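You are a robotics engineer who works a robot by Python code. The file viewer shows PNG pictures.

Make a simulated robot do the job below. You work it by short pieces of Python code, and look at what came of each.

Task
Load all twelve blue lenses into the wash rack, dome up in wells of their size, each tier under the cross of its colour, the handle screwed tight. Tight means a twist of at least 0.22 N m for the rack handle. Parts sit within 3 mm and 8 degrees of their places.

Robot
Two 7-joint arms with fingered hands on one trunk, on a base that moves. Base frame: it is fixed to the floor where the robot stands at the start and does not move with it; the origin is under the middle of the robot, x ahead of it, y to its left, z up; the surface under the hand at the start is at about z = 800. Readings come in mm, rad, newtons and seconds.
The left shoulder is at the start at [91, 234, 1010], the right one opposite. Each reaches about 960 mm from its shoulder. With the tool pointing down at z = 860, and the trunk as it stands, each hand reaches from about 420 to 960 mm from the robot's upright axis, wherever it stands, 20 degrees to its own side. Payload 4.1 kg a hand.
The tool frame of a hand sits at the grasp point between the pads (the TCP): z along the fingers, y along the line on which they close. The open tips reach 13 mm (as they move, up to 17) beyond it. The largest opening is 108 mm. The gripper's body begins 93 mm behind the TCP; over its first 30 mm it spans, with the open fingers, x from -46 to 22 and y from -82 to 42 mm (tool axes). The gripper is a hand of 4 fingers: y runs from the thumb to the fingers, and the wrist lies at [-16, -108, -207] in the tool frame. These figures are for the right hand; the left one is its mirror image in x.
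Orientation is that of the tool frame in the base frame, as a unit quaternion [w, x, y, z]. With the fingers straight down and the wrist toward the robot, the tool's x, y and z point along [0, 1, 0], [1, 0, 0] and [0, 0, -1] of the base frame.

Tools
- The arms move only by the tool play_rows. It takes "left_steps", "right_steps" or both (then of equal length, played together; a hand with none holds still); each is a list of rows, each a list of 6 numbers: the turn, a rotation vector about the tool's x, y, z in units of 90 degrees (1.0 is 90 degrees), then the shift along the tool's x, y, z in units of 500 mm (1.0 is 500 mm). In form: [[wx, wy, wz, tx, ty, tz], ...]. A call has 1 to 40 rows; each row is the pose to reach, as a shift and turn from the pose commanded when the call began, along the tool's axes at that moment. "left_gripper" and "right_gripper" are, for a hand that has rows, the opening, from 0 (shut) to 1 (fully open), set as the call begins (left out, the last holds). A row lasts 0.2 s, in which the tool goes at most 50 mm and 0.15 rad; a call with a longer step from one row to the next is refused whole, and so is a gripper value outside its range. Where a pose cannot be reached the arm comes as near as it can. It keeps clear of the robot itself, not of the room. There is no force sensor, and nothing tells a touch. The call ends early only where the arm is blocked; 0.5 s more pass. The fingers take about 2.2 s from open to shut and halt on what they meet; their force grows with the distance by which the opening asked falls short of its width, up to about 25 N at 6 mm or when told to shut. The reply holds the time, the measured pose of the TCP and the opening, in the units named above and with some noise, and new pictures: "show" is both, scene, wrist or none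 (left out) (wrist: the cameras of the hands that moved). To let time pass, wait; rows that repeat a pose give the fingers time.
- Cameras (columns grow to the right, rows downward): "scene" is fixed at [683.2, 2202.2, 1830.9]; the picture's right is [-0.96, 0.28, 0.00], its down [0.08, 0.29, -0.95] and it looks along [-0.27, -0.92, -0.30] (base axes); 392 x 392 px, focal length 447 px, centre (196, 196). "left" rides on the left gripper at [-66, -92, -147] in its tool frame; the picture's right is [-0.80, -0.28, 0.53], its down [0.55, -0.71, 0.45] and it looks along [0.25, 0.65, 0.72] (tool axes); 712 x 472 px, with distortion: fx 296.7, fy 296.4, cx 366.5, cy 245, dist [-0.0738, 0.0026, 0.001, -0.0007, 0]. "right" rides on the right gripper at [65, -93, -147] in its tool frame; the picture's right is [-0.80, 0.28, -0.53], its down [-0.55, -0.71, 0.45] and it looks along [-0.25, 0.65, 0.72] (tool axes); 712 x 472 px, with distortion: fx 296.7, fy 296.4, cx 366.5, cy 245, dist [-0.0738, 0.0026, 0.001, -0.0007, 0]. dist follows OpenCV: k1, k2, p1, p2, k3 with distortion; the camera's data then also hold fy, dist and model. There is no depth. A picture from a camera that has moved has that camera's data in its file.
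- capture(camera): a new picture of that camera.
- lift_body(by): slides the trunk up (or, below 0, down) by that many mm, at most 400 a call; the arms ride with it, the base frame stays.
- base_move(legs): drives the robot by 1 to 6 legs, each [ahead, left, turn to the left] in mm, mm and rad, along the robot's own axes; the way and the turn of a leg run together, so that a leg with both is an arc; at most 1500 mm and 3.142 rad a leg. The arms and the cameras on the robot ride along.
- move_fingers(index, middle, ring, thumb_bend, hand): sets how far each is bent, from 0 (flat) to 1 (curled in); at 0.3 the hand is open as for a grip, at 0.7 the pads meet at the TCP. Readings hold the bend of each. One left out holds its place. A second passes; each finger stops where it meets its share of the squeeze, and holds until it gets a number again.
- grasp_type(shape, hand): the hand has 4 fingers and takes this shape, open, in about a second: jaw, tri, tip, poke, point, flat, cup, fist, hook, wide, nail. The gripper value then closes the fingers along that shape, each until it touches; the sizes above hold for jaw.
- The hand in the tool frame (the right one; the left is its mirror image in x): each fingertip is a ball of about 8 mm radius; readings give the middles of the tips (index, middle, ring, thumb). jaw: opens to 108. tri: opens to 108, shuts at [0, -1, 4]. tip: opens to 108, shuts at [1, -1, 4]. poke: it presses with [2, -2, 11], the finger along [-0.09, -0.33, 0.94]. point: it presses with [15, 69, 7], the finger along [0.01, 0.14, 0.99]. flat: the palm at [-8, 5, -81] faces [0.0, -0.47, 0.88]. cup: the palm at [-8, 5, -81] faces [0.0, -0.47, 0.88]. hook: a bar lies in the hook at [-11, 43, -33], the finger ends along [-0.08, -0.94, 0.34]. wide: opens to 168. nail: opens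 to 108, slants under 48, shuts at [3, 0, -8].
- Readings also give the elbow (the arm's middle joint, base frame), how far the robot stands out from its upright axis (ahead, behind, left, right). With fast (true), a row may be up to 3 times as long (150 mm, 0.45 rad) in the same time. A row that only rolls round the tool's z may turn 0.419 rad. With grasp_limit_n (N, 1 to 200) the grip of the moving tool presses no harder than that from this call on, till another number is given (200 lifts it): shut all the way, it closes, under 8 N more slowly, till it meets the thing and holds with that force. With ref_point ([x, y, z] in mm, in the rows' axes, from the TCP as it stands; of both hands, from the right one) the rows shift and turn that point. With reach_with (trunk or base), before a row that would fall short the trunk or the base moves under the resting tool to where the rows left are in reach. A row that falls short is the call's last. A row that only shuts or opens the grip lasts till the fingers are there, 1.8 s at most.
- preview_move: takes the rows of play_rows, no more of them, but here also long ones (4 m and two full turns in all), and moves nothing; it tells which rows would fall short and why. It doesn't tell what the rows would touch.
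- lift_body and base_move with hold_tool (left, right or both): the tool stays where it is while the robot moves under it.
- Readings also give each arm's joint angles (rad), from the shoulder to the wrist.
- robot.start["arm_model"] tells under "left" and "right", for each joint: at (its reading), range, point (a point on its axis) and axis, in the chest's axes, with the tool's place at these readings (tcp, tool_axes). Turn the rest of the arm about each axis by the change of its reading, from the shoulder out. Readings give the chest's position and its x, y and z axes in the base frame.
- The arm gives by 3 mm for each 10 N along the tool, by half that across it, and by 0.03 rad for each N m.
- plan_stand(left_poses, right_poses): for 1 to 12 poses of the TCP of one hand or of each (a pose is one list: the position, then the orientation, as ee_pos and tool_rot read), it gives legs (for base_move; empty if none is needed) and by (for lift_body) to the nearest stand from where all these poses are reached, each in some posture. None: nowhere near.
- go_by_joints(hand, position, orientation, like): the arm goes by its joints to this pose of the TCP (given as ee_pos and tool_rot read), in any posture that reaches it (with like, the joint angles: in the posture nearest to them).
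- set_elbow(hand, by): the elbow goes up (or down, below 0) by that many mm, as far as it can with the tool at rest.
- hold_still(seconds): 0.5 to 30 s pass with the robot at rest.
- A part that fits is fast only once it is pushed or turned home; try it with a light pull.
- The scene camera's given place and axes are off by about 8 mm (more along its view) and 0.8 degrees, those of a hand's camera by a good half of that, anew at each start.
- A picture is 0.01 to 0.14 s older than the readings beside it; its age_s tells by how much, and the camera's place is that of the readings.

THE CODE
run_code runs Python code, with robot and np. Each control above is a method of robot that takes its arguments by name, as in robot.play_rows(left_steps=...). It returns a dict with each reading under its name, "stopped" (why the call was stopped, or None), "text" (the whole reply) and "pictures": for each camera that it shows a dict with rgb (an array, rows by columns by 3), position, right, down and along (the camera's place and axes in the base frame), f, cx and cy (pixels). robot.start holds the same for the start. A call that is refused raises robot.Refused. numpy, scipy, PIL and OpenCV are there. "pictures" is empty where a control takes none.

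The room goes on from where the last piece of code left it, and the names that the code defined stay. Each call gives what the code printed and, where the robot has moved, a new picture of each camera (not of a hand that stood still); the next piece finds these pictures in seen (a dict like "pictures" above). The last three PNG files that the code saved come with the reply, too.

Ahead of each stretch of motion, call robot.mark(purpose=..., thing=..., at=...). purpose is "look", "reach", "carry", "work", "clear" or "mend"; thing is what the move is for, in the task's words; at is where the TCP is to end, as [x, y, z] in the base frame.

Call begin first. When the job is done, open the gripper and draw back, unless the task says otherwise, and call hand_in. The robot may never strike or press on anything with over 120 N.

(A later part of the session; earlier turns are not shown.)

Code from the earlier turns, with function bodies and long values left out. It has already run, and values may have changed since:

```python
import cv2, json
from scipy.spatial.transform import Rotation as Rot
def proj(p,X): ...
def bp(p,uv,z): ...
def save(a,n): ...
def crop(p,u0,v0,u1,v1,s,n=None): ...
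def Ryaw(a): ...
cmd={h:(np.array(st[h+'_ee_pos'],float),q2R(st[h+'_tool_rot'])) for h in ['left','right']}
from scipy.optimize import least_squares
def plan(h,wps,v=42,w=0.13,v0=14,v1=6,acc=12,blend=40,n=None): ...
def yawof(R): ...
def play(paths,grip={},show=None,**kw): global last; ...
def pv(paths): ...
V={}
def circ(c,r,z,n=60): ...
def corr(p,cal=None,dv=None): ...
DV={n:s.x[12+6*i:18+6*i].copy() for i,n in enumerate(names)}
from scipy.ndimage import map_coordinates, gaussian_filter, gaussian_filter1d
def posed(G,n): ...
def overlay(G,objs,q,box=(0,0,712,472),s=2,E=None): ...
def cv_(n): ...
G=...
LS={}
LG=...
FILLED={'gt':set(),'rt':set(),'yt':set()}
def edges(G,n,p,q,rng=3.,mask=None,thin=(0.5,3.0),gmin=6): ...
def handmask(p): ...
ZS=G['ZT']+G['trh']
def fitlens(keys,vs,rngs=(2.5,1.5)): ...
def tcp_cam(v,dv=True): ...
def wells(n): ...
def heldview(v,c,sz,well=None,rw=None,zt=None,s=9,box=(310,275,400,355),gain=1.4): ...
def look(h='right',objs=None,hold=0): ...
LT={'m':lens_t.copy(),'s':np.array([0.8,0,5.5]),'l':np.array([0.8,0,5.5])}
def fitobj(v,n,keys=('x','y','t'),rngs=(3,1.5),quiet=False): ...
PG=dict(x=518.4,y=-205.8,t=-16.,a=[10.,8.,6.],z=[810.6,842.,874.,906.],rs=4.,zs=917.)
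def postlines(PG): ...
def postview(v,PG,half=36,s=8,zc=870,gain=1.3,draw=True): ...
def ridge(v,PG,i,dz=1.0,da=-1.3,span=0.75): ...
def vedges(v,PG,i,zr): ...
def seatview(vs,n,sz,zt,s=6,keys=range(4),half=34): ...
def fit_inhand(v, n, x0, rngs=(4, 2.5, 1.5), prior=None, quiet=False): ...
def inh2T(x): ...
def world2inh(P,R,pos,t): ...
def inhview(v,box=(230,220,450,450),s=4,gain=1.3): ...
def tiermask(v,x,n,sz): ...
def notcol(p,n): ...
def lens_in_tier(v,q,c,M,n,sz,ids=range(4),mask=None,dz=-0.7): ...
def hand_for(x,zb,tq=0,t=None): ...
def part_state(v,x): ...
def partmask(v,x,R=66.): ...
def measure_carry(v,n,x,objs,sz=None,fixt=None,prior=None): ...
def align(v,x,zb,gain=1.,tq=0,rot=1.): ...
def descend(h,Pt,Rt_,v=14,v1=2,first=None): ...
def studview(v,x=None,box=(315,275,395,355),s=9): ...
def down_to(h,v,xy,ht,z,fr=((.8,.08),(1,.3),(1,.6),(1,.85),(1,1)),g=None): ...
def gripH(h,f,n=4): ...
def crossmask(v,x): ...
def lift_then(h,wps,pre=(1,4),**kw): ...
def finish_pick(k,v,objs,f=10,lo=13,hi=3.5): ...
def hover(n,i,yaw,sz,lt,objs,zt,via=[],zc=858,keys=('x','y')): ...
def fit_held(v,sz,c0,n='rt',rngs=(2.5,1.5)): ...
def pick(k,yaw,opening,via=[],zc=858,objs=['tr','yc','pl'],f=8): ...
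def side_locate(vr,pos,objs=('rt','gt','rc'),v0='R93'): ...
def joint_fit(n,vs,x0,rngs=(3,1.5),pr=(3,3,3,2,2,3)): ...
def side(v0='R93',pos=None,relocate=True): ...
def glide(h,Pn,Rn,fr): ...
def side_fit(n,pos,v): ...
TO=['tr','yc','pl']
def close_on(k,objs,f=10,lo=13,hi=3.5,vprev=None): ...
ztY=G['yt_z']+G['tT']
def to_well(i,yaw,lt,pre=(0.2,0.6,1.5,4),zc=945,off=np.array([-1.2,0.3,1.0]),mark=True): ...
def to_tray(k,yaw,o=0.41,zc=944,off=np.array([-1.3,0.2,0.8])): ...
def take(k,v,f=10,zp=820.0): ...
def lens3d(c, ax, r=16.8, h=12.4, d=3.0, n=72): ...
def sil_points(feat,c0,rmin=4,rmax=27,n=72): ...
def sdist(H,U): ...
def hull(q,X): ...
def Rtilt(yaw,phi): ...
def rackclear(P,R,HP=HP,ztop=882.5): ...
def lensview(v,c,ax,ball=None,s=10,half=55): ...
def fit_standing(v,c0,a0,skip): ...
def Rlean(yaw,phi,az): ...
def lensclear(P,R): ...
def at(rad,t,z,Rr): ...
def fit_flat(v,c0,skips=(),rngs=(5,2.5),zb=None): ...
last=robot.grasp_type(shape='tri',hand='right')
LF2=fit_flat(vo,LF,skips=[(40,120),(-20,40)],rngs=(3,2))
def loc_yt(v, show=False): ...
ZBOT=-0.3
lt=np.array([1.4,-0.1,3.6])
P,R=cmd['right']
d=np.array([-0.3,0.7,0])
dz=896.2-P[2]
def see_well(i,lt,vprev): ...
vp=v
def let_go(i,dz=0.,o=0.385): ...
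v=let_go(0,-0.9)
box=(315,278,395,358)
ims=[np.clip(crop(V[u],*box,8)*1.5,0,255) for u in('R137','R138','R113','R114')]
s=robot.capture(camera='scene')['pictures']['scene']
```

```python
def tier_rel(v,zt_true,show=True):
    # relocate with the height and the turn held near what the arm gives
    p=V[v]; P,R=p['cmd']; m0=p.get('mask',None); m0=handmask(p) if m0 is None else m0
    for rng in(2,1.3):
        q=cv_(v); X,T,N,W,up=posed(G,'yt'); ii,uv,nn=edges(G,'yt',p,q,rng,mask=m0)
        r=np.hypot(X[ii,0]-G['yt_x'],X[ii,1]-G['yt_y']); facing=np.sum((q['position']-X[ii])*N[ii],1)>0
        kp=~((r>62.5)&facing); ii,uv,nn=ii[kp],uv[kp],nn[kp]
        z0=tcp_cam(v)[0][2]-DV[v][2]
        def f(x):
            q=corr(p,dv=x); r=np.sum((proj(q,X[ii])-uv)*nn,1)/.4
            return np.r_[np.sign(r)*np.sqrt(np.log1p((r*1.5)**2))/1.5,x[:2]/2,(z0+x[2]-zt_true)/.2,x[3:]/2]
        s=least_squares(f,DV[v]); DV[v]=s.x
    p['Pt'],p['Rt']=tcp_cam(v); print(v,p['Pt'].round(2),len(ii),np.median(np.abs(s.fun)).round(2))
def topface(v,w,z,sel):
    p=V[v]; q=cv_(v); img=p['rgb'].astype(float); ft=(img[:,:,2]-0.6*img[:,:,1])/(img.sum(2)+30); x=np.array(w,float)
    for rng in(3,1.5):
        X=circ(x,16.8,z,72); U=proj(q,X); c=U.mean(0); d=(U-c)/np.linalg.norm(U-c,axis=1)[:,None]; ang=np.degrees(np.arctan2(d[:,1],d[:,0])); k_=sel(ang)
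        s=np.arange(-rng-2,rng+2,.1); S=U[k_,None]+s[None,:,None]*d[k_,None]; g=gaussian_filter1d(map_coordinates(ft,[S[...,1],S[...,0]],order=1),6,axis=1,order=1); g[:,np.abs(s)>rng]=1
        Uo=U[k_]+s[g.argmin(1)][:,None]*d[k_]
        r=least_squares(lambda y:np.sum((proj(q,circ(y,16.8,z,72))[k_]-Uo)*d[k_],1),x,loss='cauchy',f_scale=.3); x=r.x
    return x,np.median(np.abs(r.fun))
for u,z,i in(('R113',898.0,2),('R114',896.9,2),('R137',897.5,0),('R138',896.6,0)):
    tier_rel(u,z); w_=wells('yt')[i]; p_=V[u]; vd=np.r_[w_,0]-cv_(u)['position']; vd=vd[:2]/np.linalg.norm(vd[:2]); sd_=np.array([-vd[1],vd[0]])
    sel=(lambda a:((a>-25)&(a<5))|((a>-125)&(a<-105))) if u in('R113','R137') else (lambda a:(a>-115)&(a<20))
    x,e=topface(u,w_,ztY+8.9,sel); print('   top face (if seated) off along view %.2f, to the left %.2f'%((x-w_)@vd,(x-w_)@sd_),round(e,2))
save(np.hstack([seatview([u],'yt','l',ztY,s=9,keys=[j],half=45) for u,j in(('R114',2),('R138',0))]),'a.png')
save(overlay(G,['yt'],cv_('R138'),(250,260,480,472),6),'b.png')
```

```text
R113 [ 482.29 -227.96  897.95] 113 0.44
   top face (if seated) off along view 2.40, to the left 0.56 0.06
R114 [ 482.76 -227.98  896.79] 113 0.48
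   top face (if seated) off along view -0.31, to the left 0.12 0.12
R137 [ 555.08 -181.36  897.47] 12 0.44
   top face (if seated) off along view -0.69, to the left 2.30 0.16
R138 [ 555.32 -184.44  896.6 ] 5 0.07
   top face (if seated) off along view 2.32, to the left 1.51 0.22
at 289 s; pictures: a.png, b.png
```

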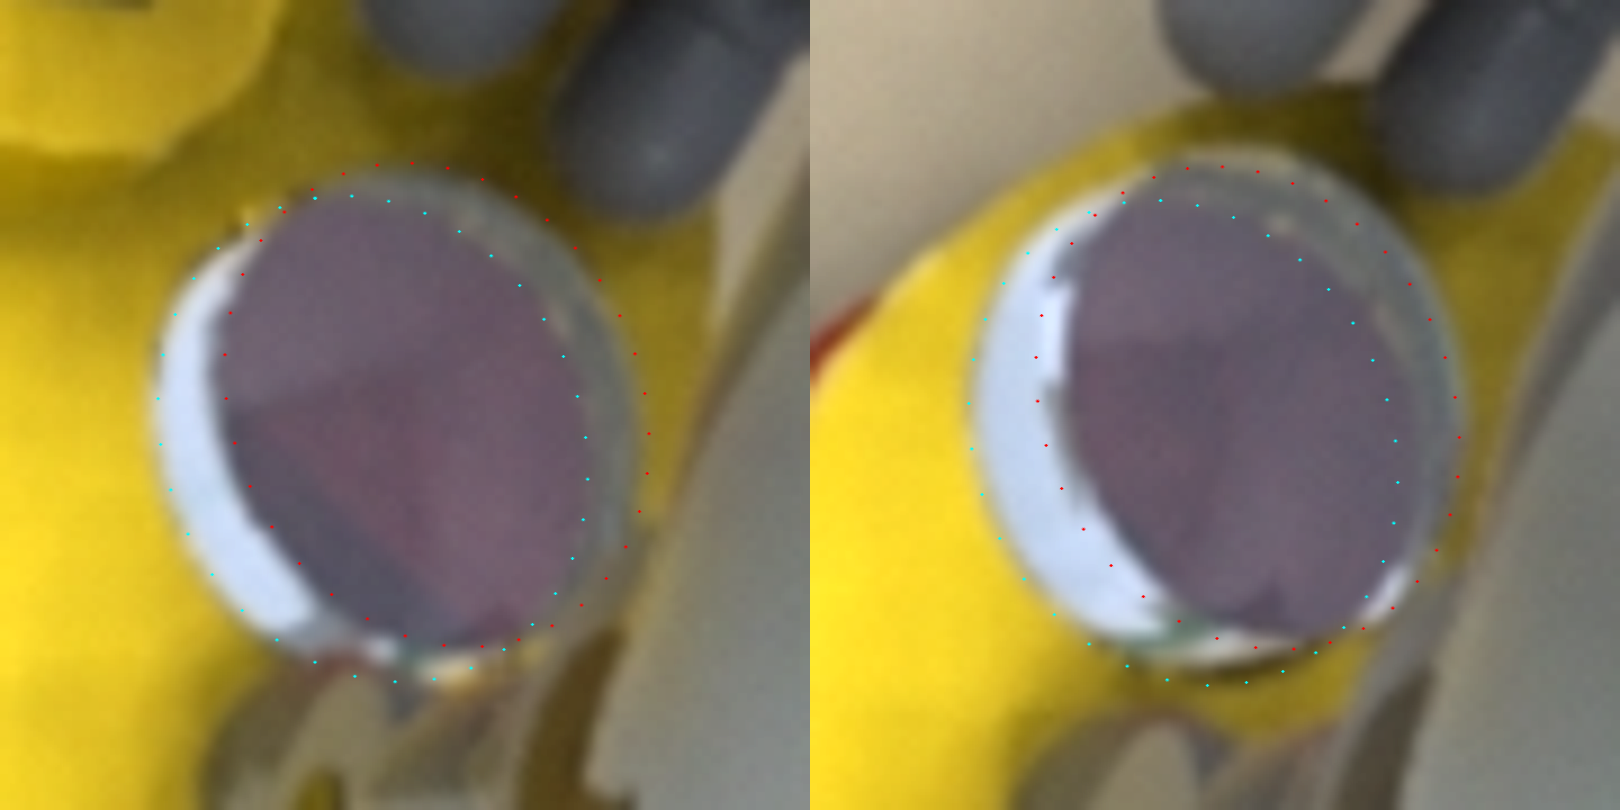

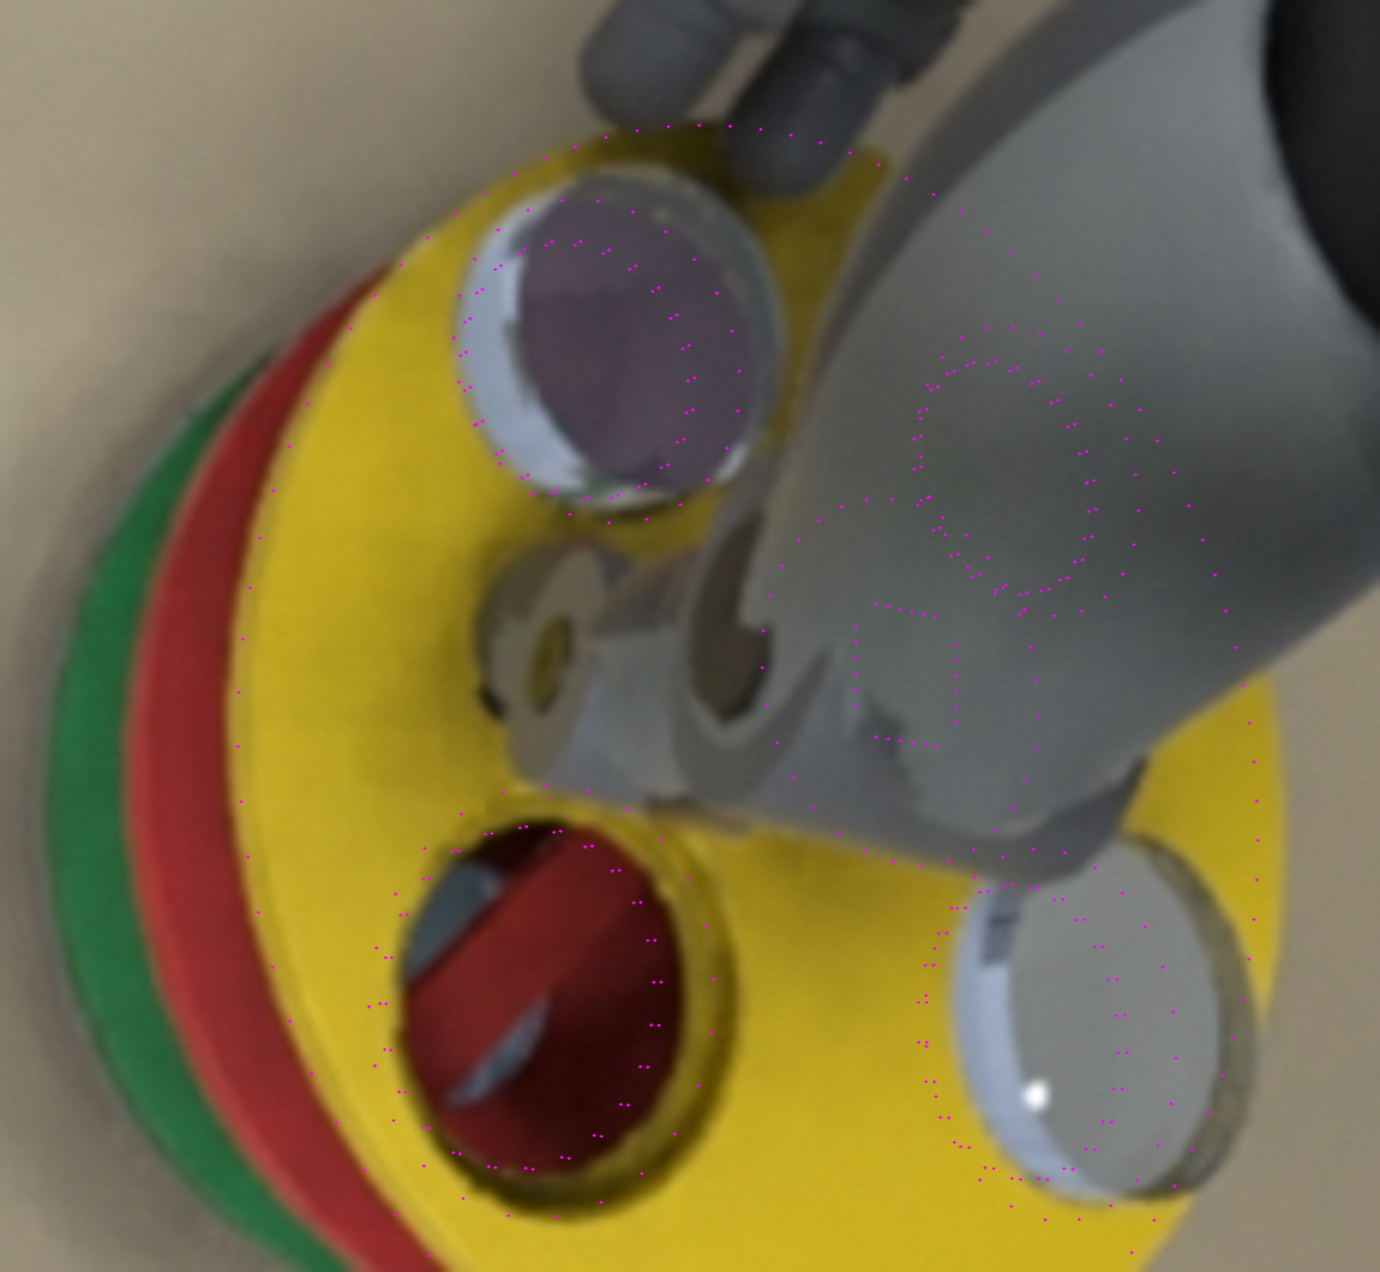

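```python
def greymask(p,d=3):
    im=cv2.GaussianBlur(p['rgb'],(0,0),1.0).astype(float); sat=(im[:,:,0]-im[:,:,2])/(im.max(2)+1); grn=(im[:,:,1]-im[:,:,2])/(im.max(2)+1)
    m=((sat<0.16)&(grn<0.16)).astype(np.uint8); m=cv2.morphologyEx(m,cv2.MORPH_OPEN,np.ones((3,3),np.uint8))
    th=np.zeros_like(m); cv2.fillPoly(th,[np.array([(712,240),(485,165),(440,172),(385,205),(345,268),(352,285),(378,296),(378,335),(345,343),(328,360),(333,390),(385,400),(428,407),(445,388),(505,345),(600,472),(712,472)],np.int32)],1)
    return cv2.dilate(m|th,cv2.getStructuringElement(cv2.MORPH_ELLIPSE,(2*d+1,2*d+1)))
def loc_yt(v,show=False,zc=0.9,zs=0.8):
    p=V[v]; m0=greymask(p); p['mask']=m0; best=None; P,R=p['cmd']; DV[v]=np.zeros(6); P0,R0_=tcp_cam(v)
    x00=np.r_[P+[-1.3,0,zc]-P0,Rot.from_matrix(Rot.from_rotvec([0,2e-3,0]).as_matrix()@R@R0_.T).as_rotvec()*1e3]
    img=p['rgb'].astype(float); ft=(img[:,:,1]-img[:,:,2])/(img.sum(2)+30)
    for trial in ((0,0,0),(1.5,0,0),(-1.5,0,0),(0,1.5,0),(0,-1.5,0)):
        DV[v]=x00+np.r_[trial,0,0,0]
        for rng in(3,2,1.3):
            q=cv_(v); X,T,N,W,up=posed(G,'yt'); e=edges(G,'yt',p,q,rng,mask=m0)
            if e is None: continue
            ii,uv,nn=e; r=np.hypot(X[ii,0]-G['yt_x'],X[ii,1]-G['yt_y']); kp=r<62.5; ii,uv,nn=ii[kp],uv[kp],nn[kp]
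            a=np.radians(np.arange(0,360,3)); Nn=np.c_[np.cos(a),np.sin(a),0*a]; Xb=np.r_[G['yt_x'],G['yt_y'],G['yt_z']+ZBOT]+Nn*G['tR']
            f_=np.sum((q['position']-Xb)*Nn,1)>0; Xb[~f_,2]=G['yt_z']+G['tT']; ub=proj(q,Xb); ok=(ub[:,0]>8)&(ub[:,0]<703)&(ub[:,1]>8)&(ub[:,1]<463); Xb,Nn,ub=Xb[ok],Nn[ok],ub[ok]
            ok=m0[ub[:,1].astype(int),ub[:,0].astype(int)]==0; Xb,Nn,ub=Xb[ok],Nn[ok],ub[ok]
            tb=proj(q,Xb+np.c_[-Nn[:,1],Nn[:,0],Nn[:,2]]*.1)-ub; tb/=np.linalg.norm(tb,axis=1)[:,None]; nb=np.c_[-tb[:,1],tb[:,0]]; nb*=np.sign(np.sum((proj(q,Xb+Nn)-ub)*nb,1))[:,None]
            s=np.arange(-rng-2,rng+2.01,.1); S=ub[:,None]+s[None,:,None]*nb[:,None]
            pr=np.stack([map_coordinates(img[:,:,c],[S[...,1],S[...,0]],order=1) for c in range(3)],-1)
            g=gaussian_filter1d(pr[...,1]-pr[...,2],6,axis=1,order=1); g[:,np.abs(s)>rng]=1; k_=g.argmin(1); good=g[np.arange(len(k_)),k_]<-0.8
            ub2=(ub+s[k_][:,None]*nb)[good]; Xb,nb=Xb[good],nb[good]
            def f(x):
                q=corr(p,dv=x); r=np.r_[np.sum((proj(q,X[ii])-uv)*nn,1),np.sum((proj(q,Xb)-ub2)*nb,1)]/.4
                return np.r_[np.sign(r)*np.sqrt(np.log1p((r*1.5)**2))/1.5,(x-x00)/np.r_[2,2,zs,4,4,4]]
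            s_=least_squares(f,DV[v]); DV[v]=s_.x
        sc=np.sum(np.exp(-(s_.fun[:-6]/.6)**2))
        if show: print(trial,(s_.x-x00).round(2),len(ii),len(Xb),sc.round(1))
        if best is None or sc>best[0]: best=(sc,s_.x.copy())
    DV[v]=best[1]; p['Pt'],p['Rt']=tcp_cam(v)
    print(v,'true',p['Pt'].round(1),'-cmd',(p['Pt']-P).round(1),(Rot.from_matrix(p['Rt']@R.T).as_rotvec()*1e3).round(1),round(best[0]))
for u,i in(('R112',2),('R113',2),('R114',2),('R136',0),('R137',0),('R138',0)):
    loc_yt(u,u=='R138'); w_=wells('yt')[i]; vd=np.r_[w_,0]-cv_(u)['position']; vd=vd[:2]/np.linalg.norm(vd[:2]); sd_=np.array([-vd[1],vd[0]])
    sel=(lambda a:((a>-25)&(a<5))|((a>-125)&(a<-105))) if u in('R113','R137') else (lambda a:(a>-115)&(a<20))
    if u in('R114','R138'): x,e=topface(u,w_,ztY+8.9,sel); print('   top face (if seated) off along view %.2f, to the left %.2f'%((x-w_)@vd,(x-w_)@sd_),round(e,2))
    else: print('   lens-well',((V[u]['Pt']+V[u]['Rt']@(lt if i==0 else np.array([.35,-.15,5.56])))-np.r_[w_,ztY+8.9]).round(2))
save(np.hstack([seatview([u],'yt','l',ztY,s=9,keys=[j],half=45) for u,j in(('R114',2),('R138',0),)]),'a.png')
save(overlay(G,['yt'],cv_('R138'),(250,260,480,472),6),'b.png')
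```

```text
R112 true [ 482.5 -228.2  903.3] -cmd [-1.4 -0.   0.5] [5.5 8.7 2.6] 105
   lens-well [ 0.23 -0.47  6.59]
R113 true [ 482.4 -228.   898.1] -cmd [-1.2 -0.4  1.6] [5.8 8.  6. ] 103
   lens-well [ 0.17 -0.34  1.41]
R114 true [ 482.8 -228.   897.2] -cmd [-0.7 -0.3  1.4] [2.1 9.8 3.3] 102
   top face (if seated) off along view -0.04, to the left 0.16 0.1
R136 true [ 554.8 -185.2  902.7] -cmd [-1.1 -0.5  0.7] [2.1 1.2 1.8] 42
   lens-well [ 0.33 -0.05  7.94]
R137 true [ 555.2 -184.3  896. ] -cmd [-0.4 -0.3 -0.2] [ 7.3 -2.1  1.6] 31
   lens-well [0.71 0.88 1.31]
(0, 0, 0) [ 0.85 -0.04 -2.07  4.37 -6.23 -2.58] 6 46 26.0
(1.5, 0, 0) [ 1.   -0.19 -2.26  2.54 -6.53 -4.27] 8 46 27.5
(-1.5, 0, 0) [ 0.77  0.06 -1.93  5.6  -5.63 -1.7 ] 5 45 25.6
(0, 1.5, 0) [ 1.03 -0.23 -2.29  2.44 -6.58 -4.32] 8 46 27.6
(0, -1.5, 0) [ 0.87 -0.07 -2.09  4.05 -6.3  -2.67] 6 46 25.5
R138 true [ 555.4 -184.2  893.9] -cmd [-0.3 -0.2 -1.4] [ 2.4 -4.6 -4.3] 28
   top face (if seated) off along view -0.16, to the left 1.72 0.22
at 289 s; pictures: a.png, b.png
```

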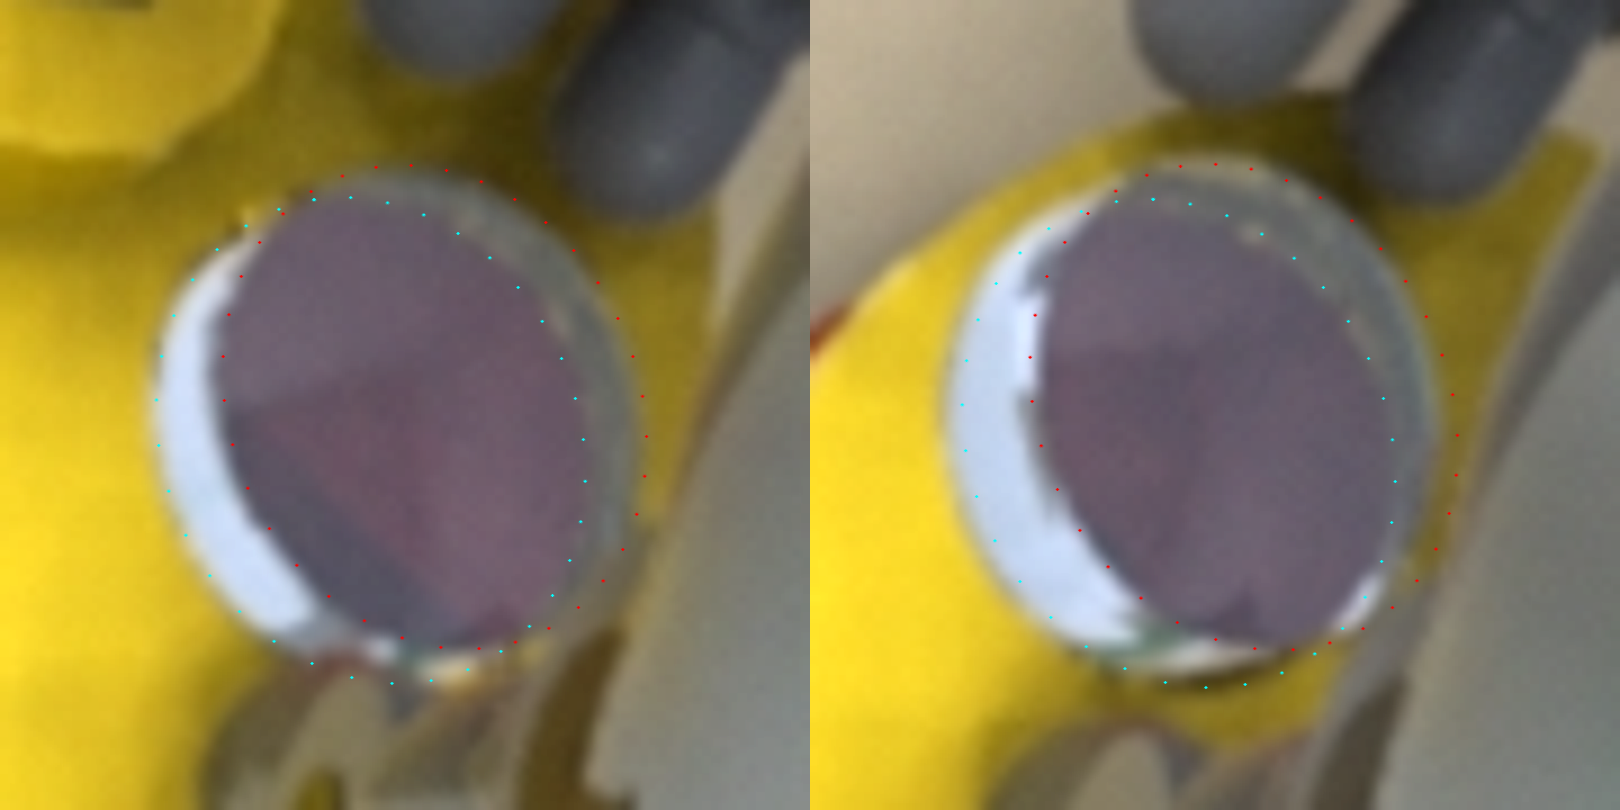

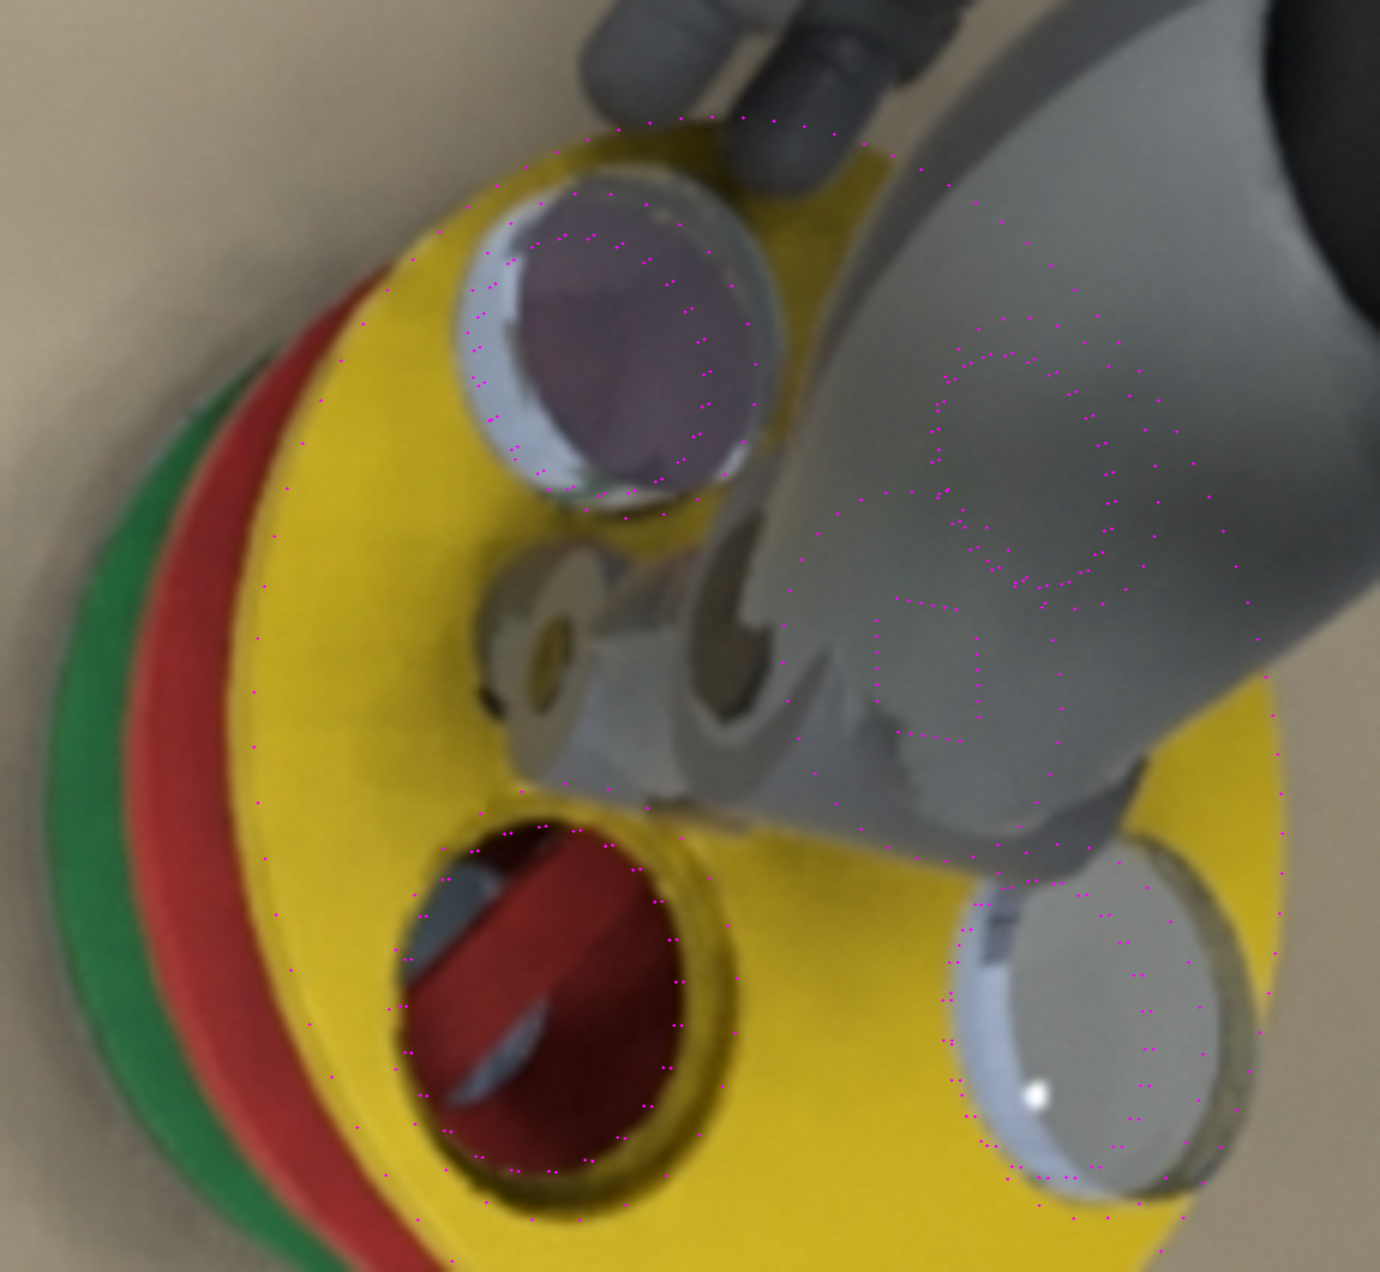

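```python
P,R=cmd['right']
p=plan('right',[(P+[0,0,47],R)],v=25,v0=3,v1=5,acc=6); play({'right':p})
v=look(); loc_yt(v,True)
save(np.clip(crop(V[v],255,280,455,472,7)*1.3,0,255),'a.png')
save(overlay(G,['yt'],cv_(v),(255,280,455,472),7),'b.png')
```

```text
right t 291.0 pos [ 556.6 -184.   944.7] yaw -30.0 err [ 1.  -0.   2.4] rot(mrad) [-2.  3.  0.] grip 38.9 tri q [ 2.19  1.13 -1.85  1.97 -1.64  1.39 -1.41]
{"right joints allow a turn about the tool's z of": [5.061, -1.222]}
(0, 0, 0) [0.99 0.09 0.25 0.16 1.91 1.04] 15 64 55.0
(1.5, 0, 0) [0.99 0.09 0.24 0.22 1.89 1.03] 15 64 55.3
(-1.5, 0, 0) [0.99 0.1  0.25 0.16 1.96 1.04] 15 64 55.1
(0, 1.5, 0) [0.98 0.09 0.24 0.16 1.74 1.03] 15 64 54.7
(0, -1.5, 0) [0.99 0.09 0.25 0.18 1.85 1.03] 15 64 54.8
R139 true [ 555.3 -183.9  943.4] -cmd [-0.3  0.1  1.1] [0.2 3.9 1. ] 55
at 291 s; pictures: scene, right, a.png, b.png
```

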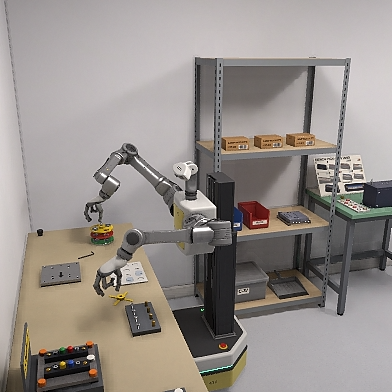

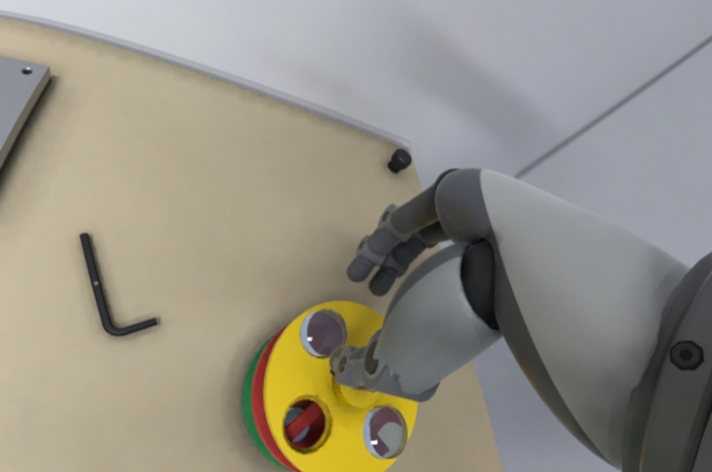

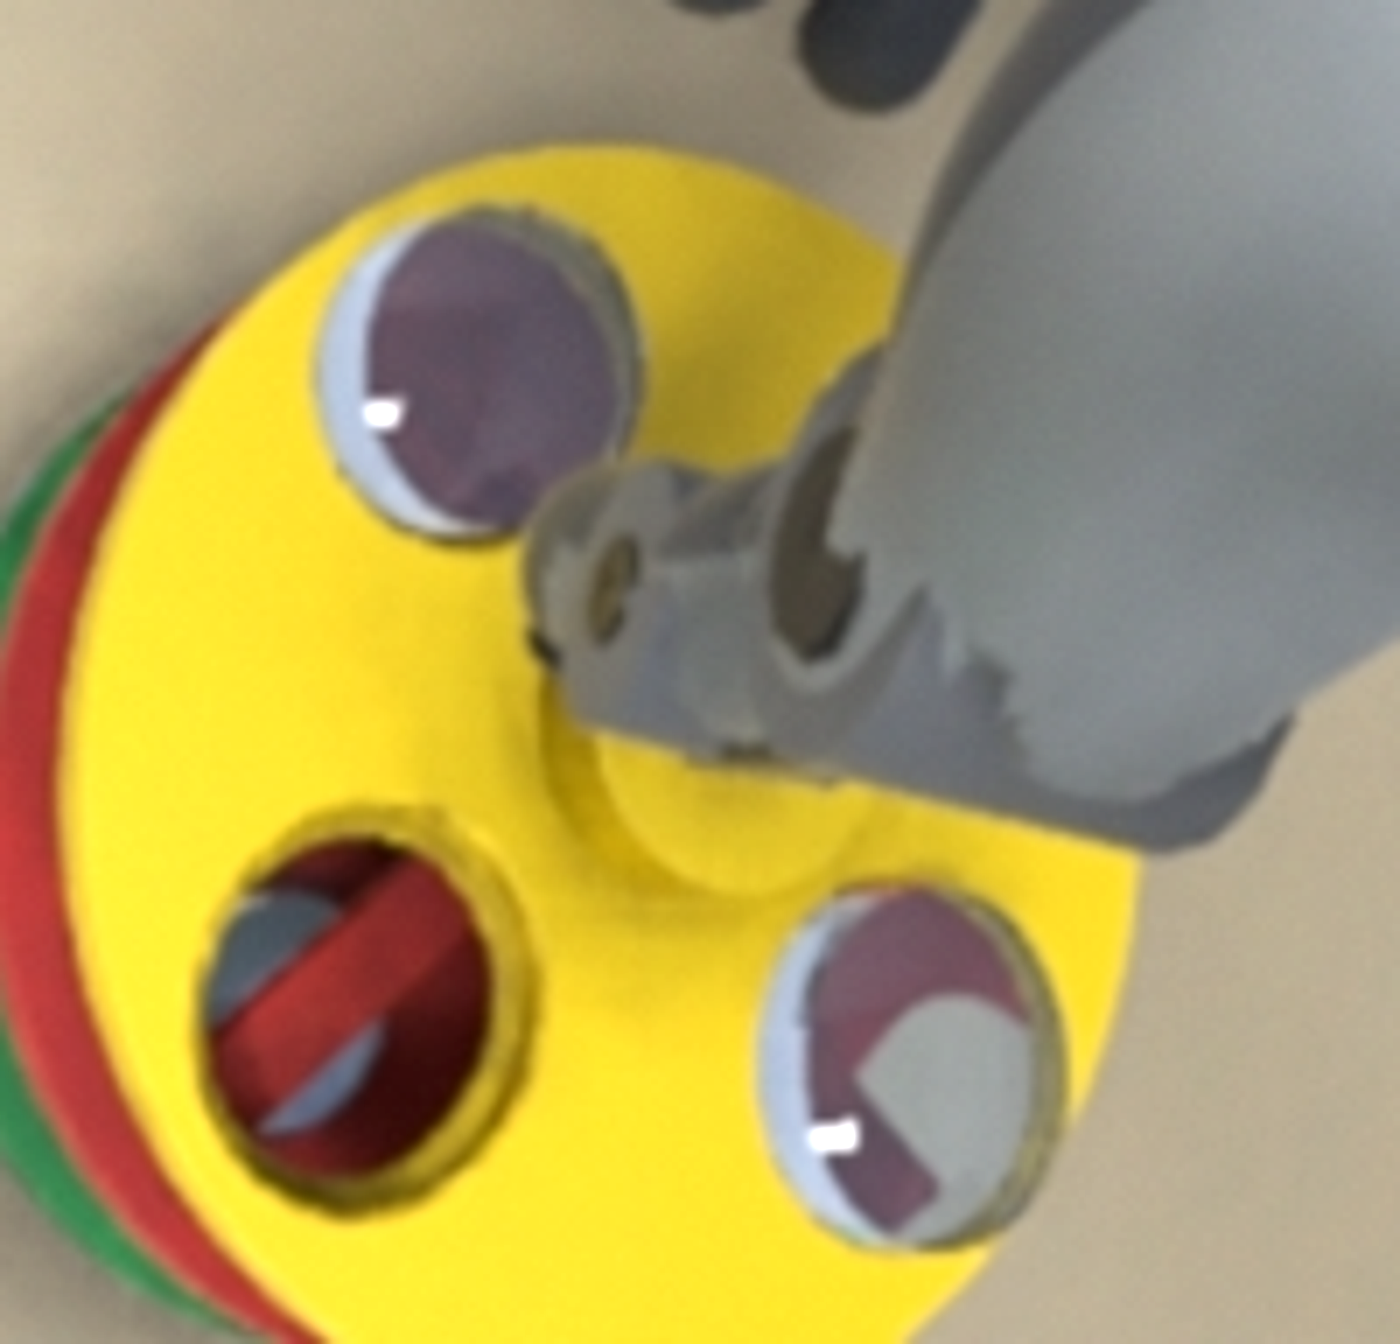

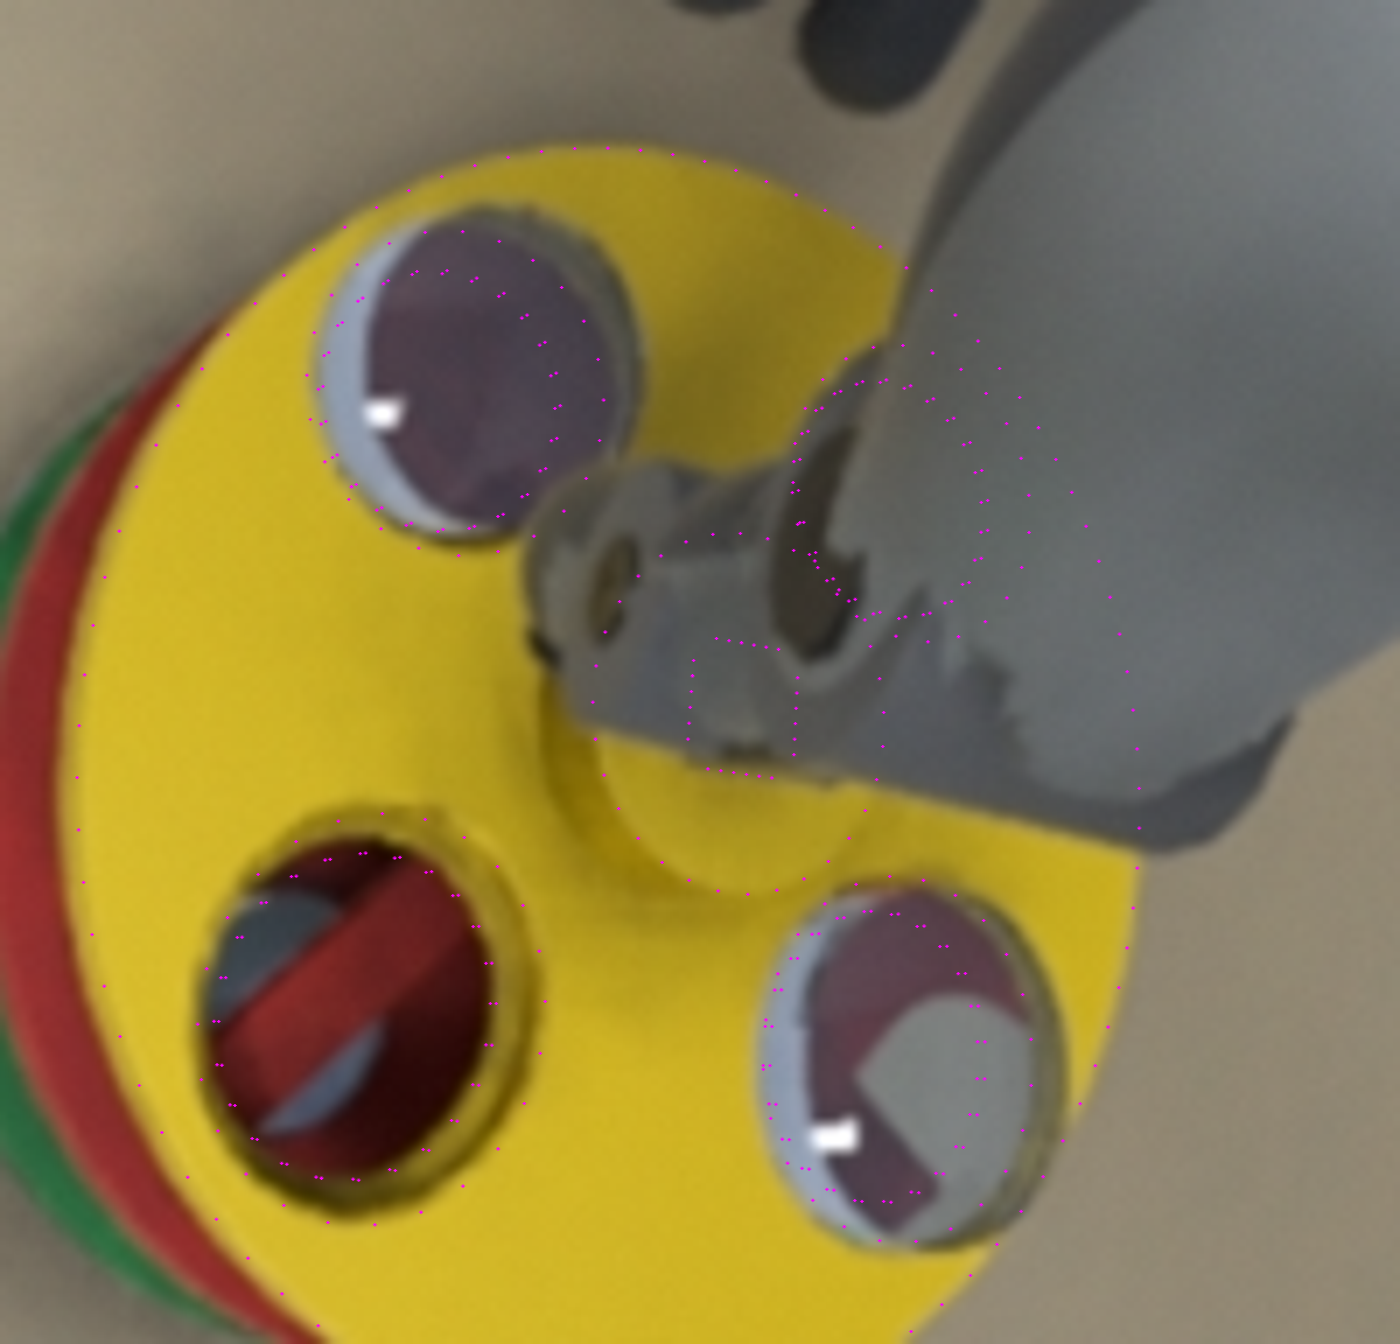

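```python
t_old=G['yt_t']
for it in range(2):
    fitobj(v,'yt',('t',),rngs=(2.5,1.5)); loc_yt(v)
for i in(0,2):
    w_=wells('yt')[i]; vd=np.r_[w_,0]-cv_(v)['position']; vd=vd[:2]/np.linalg.norm(vd[:2]); sd_=np.array([-vd[1],vd[0]])
    x,e=topface(v,w_,ztY+8.9,lambda a:(a>-115)&(a<10)); print(i,'top face off along view %.2f, left %.2f'%((x-w_)@vd,(x-w_)@sd_),round(e,2))
save(seatview([v],'yt','l',ztY,s=12,keys=[0,2],half=36),'a.png')
g0=dict(G)
for u in('R112','R113','R114','R119','R122','R136','R137','R138'):
    G['yt_t']=-14.7
    loc_yt(u); fitobj(u,'yt',('t',),rngs=(2.5,1.5))
G.update(g0)
```

```text
yt {'t': -15.61} moved [-1.41] sd [0.2] 42 0.16
R139 true [ 555.3 -183.9  943.4] -cmd [-0.3  0.1  1.1] [-0.   3.4  0.8] 60
yt {'t': -15.65} moved [-0.04] sd [0.2] 42 0.16
R139 true [ 555.3 -183.9  943.4] -cmd [-0.3  0.1  1.1] [-0.1  3.3  0.5] 59
0 top face off along view 1.08, left -0.06 0.37
2 top face off along view -2.24, left -0.40 0.25
R112 true [ 482.3 -228.   903.3] -cmd [-1.5  0.1  0.5] [ 5.8  8.4 -2.1] 107
yt {'t': -14.6} moved [0.1] sd [0.15] 119 0.15
R113 true [ 482.3 -227.9  898. ] -cmd [-1.3 -0.3  1.5] [6.3 7.3 1.8] 104
yt {'t': -14.87} moved [-0.17] sd [0.18] 123 0.22
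R114 true [ 482.7 -227.8  897.2] -cmd [-0.8 -0.1  1.4] [ 2.5  9.6 -2.1] 102
yt {'t': -14.63} moved [0.07] sd [0.13] 122 0.19
R119 true [ 553.4 -185.4  903.6] -cmd [-2.7 -0.3  0.9] [-1.5  1.  -2.3] 37
yt {'t': -14.46} moved [0.24] sd [0.2] 35 0.31
R122 true [ 586.6 -168.2  922.8] -cmd [-2.4 -0.4  0.8] [-0.3  2.  -1.1] 49
yt {'t': -12.96} moved [1.74] sd [0.32] 51 0.14
R136 true [ 555.  -185.3  902.5] -cmd [-1.  -0.7  0.6] [ 0.   0.6 -1. ] 41
yt {'t': -14.64} moved [0.06] sd [0.18] 31 0.2
R137 true [ 555.3 -184.4  895.8] -cmd [-0.3 -0.5 -0.4] [ 5.4 -2.9 -0.6] 32
yt {'t': -14.63} moved [0.07] sd [0.2] 32 0.22
R138 true [ 555.1 -183.9  894.3] -cmd [-0.6  0.1 -1. ] [ 6.1 -3.7 -0.7] 25
yt {'t': -13.31} moved [1.39] sd [0.17] 32 0.22
at 291 s; pictures: a.png
```

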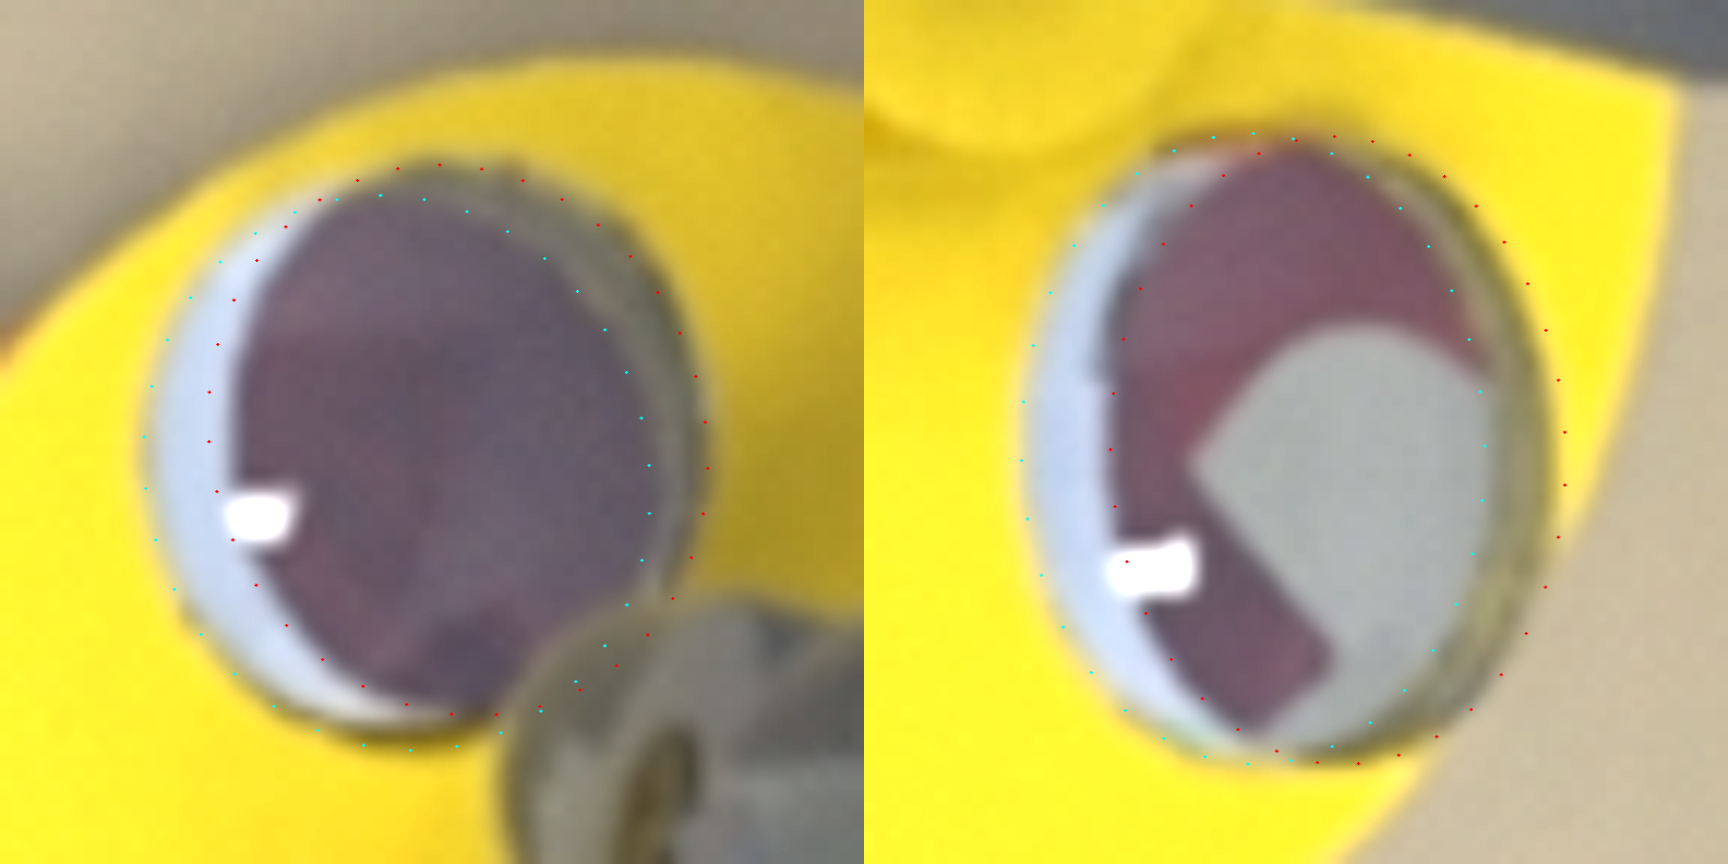

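```python
def refl(v,u,cxy,ztop,d=3.8):
    q=cv_(v); o=q['position']; dr=bp(q,np.array(u,float),0.)[0]-o; dr/=np.linalg.norm(dr); Rs=(16.8**2+d*d)/(2*d); C=np.r_[cxy,ztop+d-Rs]
    b=(o-C)@dr; t=-b-np.sqrt(b*b-(o-C)@(o-C)+Rs*Rs); X=o+t*dr; n=(X-C)/Rs; r=dr-2*(dr@n)*n
    return X,n,r
def hl(v,c,half=26):
    im=V[v]['rgb'].astype(float).min(2); u0,v0=int(c[0])-half,int(c[1])-half; a=im[v0:v0+2*half,u0:u0+2*half]; m=a>a.max()*0.88; yy,xx=np.nonzero(m); return np.array([xx.mean()+u0,yy.mean()+v0]),m.sum(),(xx.min()+u0,xx.max()+u0,yy.min()+v0,yy.max()+v0)
ww=wells('yt')
for i,c,offs in((0,(309,339),(0.3,-0.4)),(2,(374,442),(0,0.6))):
    u,n_,bb=hl(v,c,8); X,n,r=refl(v,u,ww[i]+offs,ztY+8.9); print(i,u.round(1),n_,bb,'n',n.round(3),'lamp at z=2600',(X+r*(2600-X[2])/r[2]).round(0))
    X,n,r=refl(v,(bb[1]+.5,u[1]),ww[i]+offs,ztY+8.9); print('   right end',(X+r*(2600-X[2])/r[2]).round(0),r.round(3))
for vv,c,cxy,z in(('R132',(324,351),LF2,G['ZT']+12),('R108',(329,326),LS[(1,3)][:2],ZS+9.4),('R108',(136,271),LS[(2,1)][:2],ZS+9.4),('R108',(148,164),LS[(1,0)][:2],ZS+9.4),('R138',(422,442),ww[2],ztY+8.9)):
    u,n_,bb=hl(vv,c,9); X,n,r=refl(vv,u,cxy,z); print(vv,u.round(1),n_,'n',n.round(3),'lamp at z=2600',(X+r*(2600-X[2])/r[2]).round(0))
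```

```text
0 [309.  338.5] 6 (np.int64(308), np.int64(310), np.int64(338), np.int64(339)) n [-0.124  0.378  0.917] lamp at z=2600 [ 411.  501. 2600.]
   right end [ 402.  389. 2600.] [-0.083  0.31   0.947]
2 [374. 442.] 13 (np.int64(372), np.int64(376), np.int64(441), np.int64(443)) n [-0.093  0.371  0.924] lamp at z=2600 [-118.  114. 2600.]
   right end [-140.  -63. 2600.] [-0.339  0.082  0.937]
R132 [315.  347.5] 2 n [-0.21   0.356  0.911] lamp at z=2600 [  46.  478. 2600.]
R108 [328.5 325.6] 21 n [-0.354  0.197  0.914] lamp at z=2600 [ -55.  527. 2600.]
R108 [135.1 271.4] 86 n [-0.22  -0.062  0.973] lamp at z=2600 [ -20.  632. 2600.]
R108 [147.1 164.2] 68 n [-0.347 -0.154  0.925] lamp at z=2600 [ -43.  699. 2600.]
R138 [422.3 442. ] 7 n [-0.059  0.381  0.923] lamp at z=2600 [  -6.  -78. 2600.]
at 291 s; pictures: none, as the robot has not moved
```

```python
G['yt_t']=-15.0
def take(k,v,f=8):
    p=V[v]; P,R=cmd['right']; d=np.r_[LS[k][:2]-(p['Pt']+p['Rt']@LT['l'])[:2],0]*0.85
    dz=np.clip(819.0-p['Pt'][2],817.2-P[2],818.4-P[2]); print('corr',d.round(1),round(dz,1))
    play({'right':[(P+d*a+[0,0,dz*f_],R) for a,f_ in((.8,.1),(1,.4),(1,.75),(1,.95),(1,1))]}); v=look(objs=TO); p=V[v]
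    c=(np.r_[LS[k][:2],ZS+LG['l'][1]]-p['Pt'])@p['Rt']; print('lens in tool',np.round(c,1),last['right_fingertips'])
    assert np.linalg.norm(c[:2]-LT['l'][:2])<2.3 and p['Pt'][2]<820.2,'check'
    return close_on(k,TO,f)
LT['l']=np.array([0.7,-0.2,4.8])
def to_tray(k,yaw,o=0.41,zc=944,off=np.array([-1.3,0.2,0.8]),rise=True):
    R=Ryaw(yaw); Pg=np.r_[LS[k][:2]-(R@LT['l'])[:2],833.]-off; P0,R0_=cmd['right']; y0=yawof(R0_)
    robot.mark(purpose='reach',thing='blue lens',at=list(np.round(np.r_[Pg[:2],820],1)))
    a=(-60-P0[1])/(Pg[1]-P0[1]); mid=P0[:2]+(Pg[:2]-P0[:2])*a
    wps=[(np.r_[P0[:2],zc+4],R0_),(np.r_[mid,zc],Ryaw(y0+(yaw-y0)*a)),(np.r_[Pg[:2],864],R),(Pg,R)]
    p=plan('right',wps if rise else wps[1:],v=44,v0=5,v1=2,acc=8,blend=[20,60,20] if rise else [60,20])
    assert pv({'right':p}); play({'right':p},grip={'right':o})
    v=look(objs=TO); fitlens([k],[v]); return v
k=(2,1); v=to_tray(k,25,rise=False)
save(crop(V[v],280,250,420,390,6),'b.png')
v1,lt=take(k,v); print(lt)
```

```text
18 rows OK
right t 295.0 pos [386.7 253.1 833.4] yaw 25.1 err [-1.8  1.   1.2] rot(mrad) [-6. -1.  1.] grip 41.6 tri q [ 2.22  0.15 -1.57  1.71 -1.75  1.1  -1.41]
{"right joints allow a turn about the tool's z of": [0.175, -1.047]}
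R140 true [386.9 253.4 833.1] -cmd [-1.6  1.2  0.9] [-4.8 -1.   0.5] sd [0.06 0.08 0.1 ]
(2, 1) l [386.8 252.8] 29 0.13
corr [ 0.3 -0.9  0. ] -14.1
right t 296.5 pos [387.1 251.1 820.7] yaw 25.1 err [-1.7 -0.1  2.6] rot(mrad) [-5. -4.  1.] grip 41.9 tri q [ 2.2   0.13 -1.59  1.72 -1.78  1.09 -1.38]
{"right joints allow a turn about the tool's z of": [0.175, -1.047]}
R141 true [387.2 251.  819.9] -cmd [-1.6 -0.2  1.8] [-3.8 -2.3 -0.3] sd [0.07 0.07 0.08]
lens in tool [1.8 0.4 4.8] [[9.2, 29.2, 4.2], [-9.5, 29.3, 4.0], [-26.3, -7.2, -60.0], [-3.9, -30.1, 2.5]]
right t 297.8 pos [386.9 251.2 820.7] yaw 25.1 err [-1.9  0.   2.6] rot(mrad) [-4.  0.  1.] grip 27.2 tri q [ 2.2   0.14 -1.59  1.72 -1.78  1.09 -1.38]
{"right joints allow a turn about the tool's z of": [0.175, -1.047]}
[[8.9, 21.2, 3.7], [-8.8, 21.9, 4.5], [-27.7, -7.5, -63.6], [-1.4, -22.8, 3.4]]
R142 true [387.1 251.1 819.9] -cmd [-1.8 -0.1  1.8] [-4.7  0.4  0.9] sd [0.06 0.07 0.08]
lens in tool (world) [1.66 0.5  4.78]
R142 held [1.74 0.4  4.79] 17 0.2
[ 0.7        -0.2         4.79068328]
at 298 s; pictures: scene, right, b.png, a.png
```

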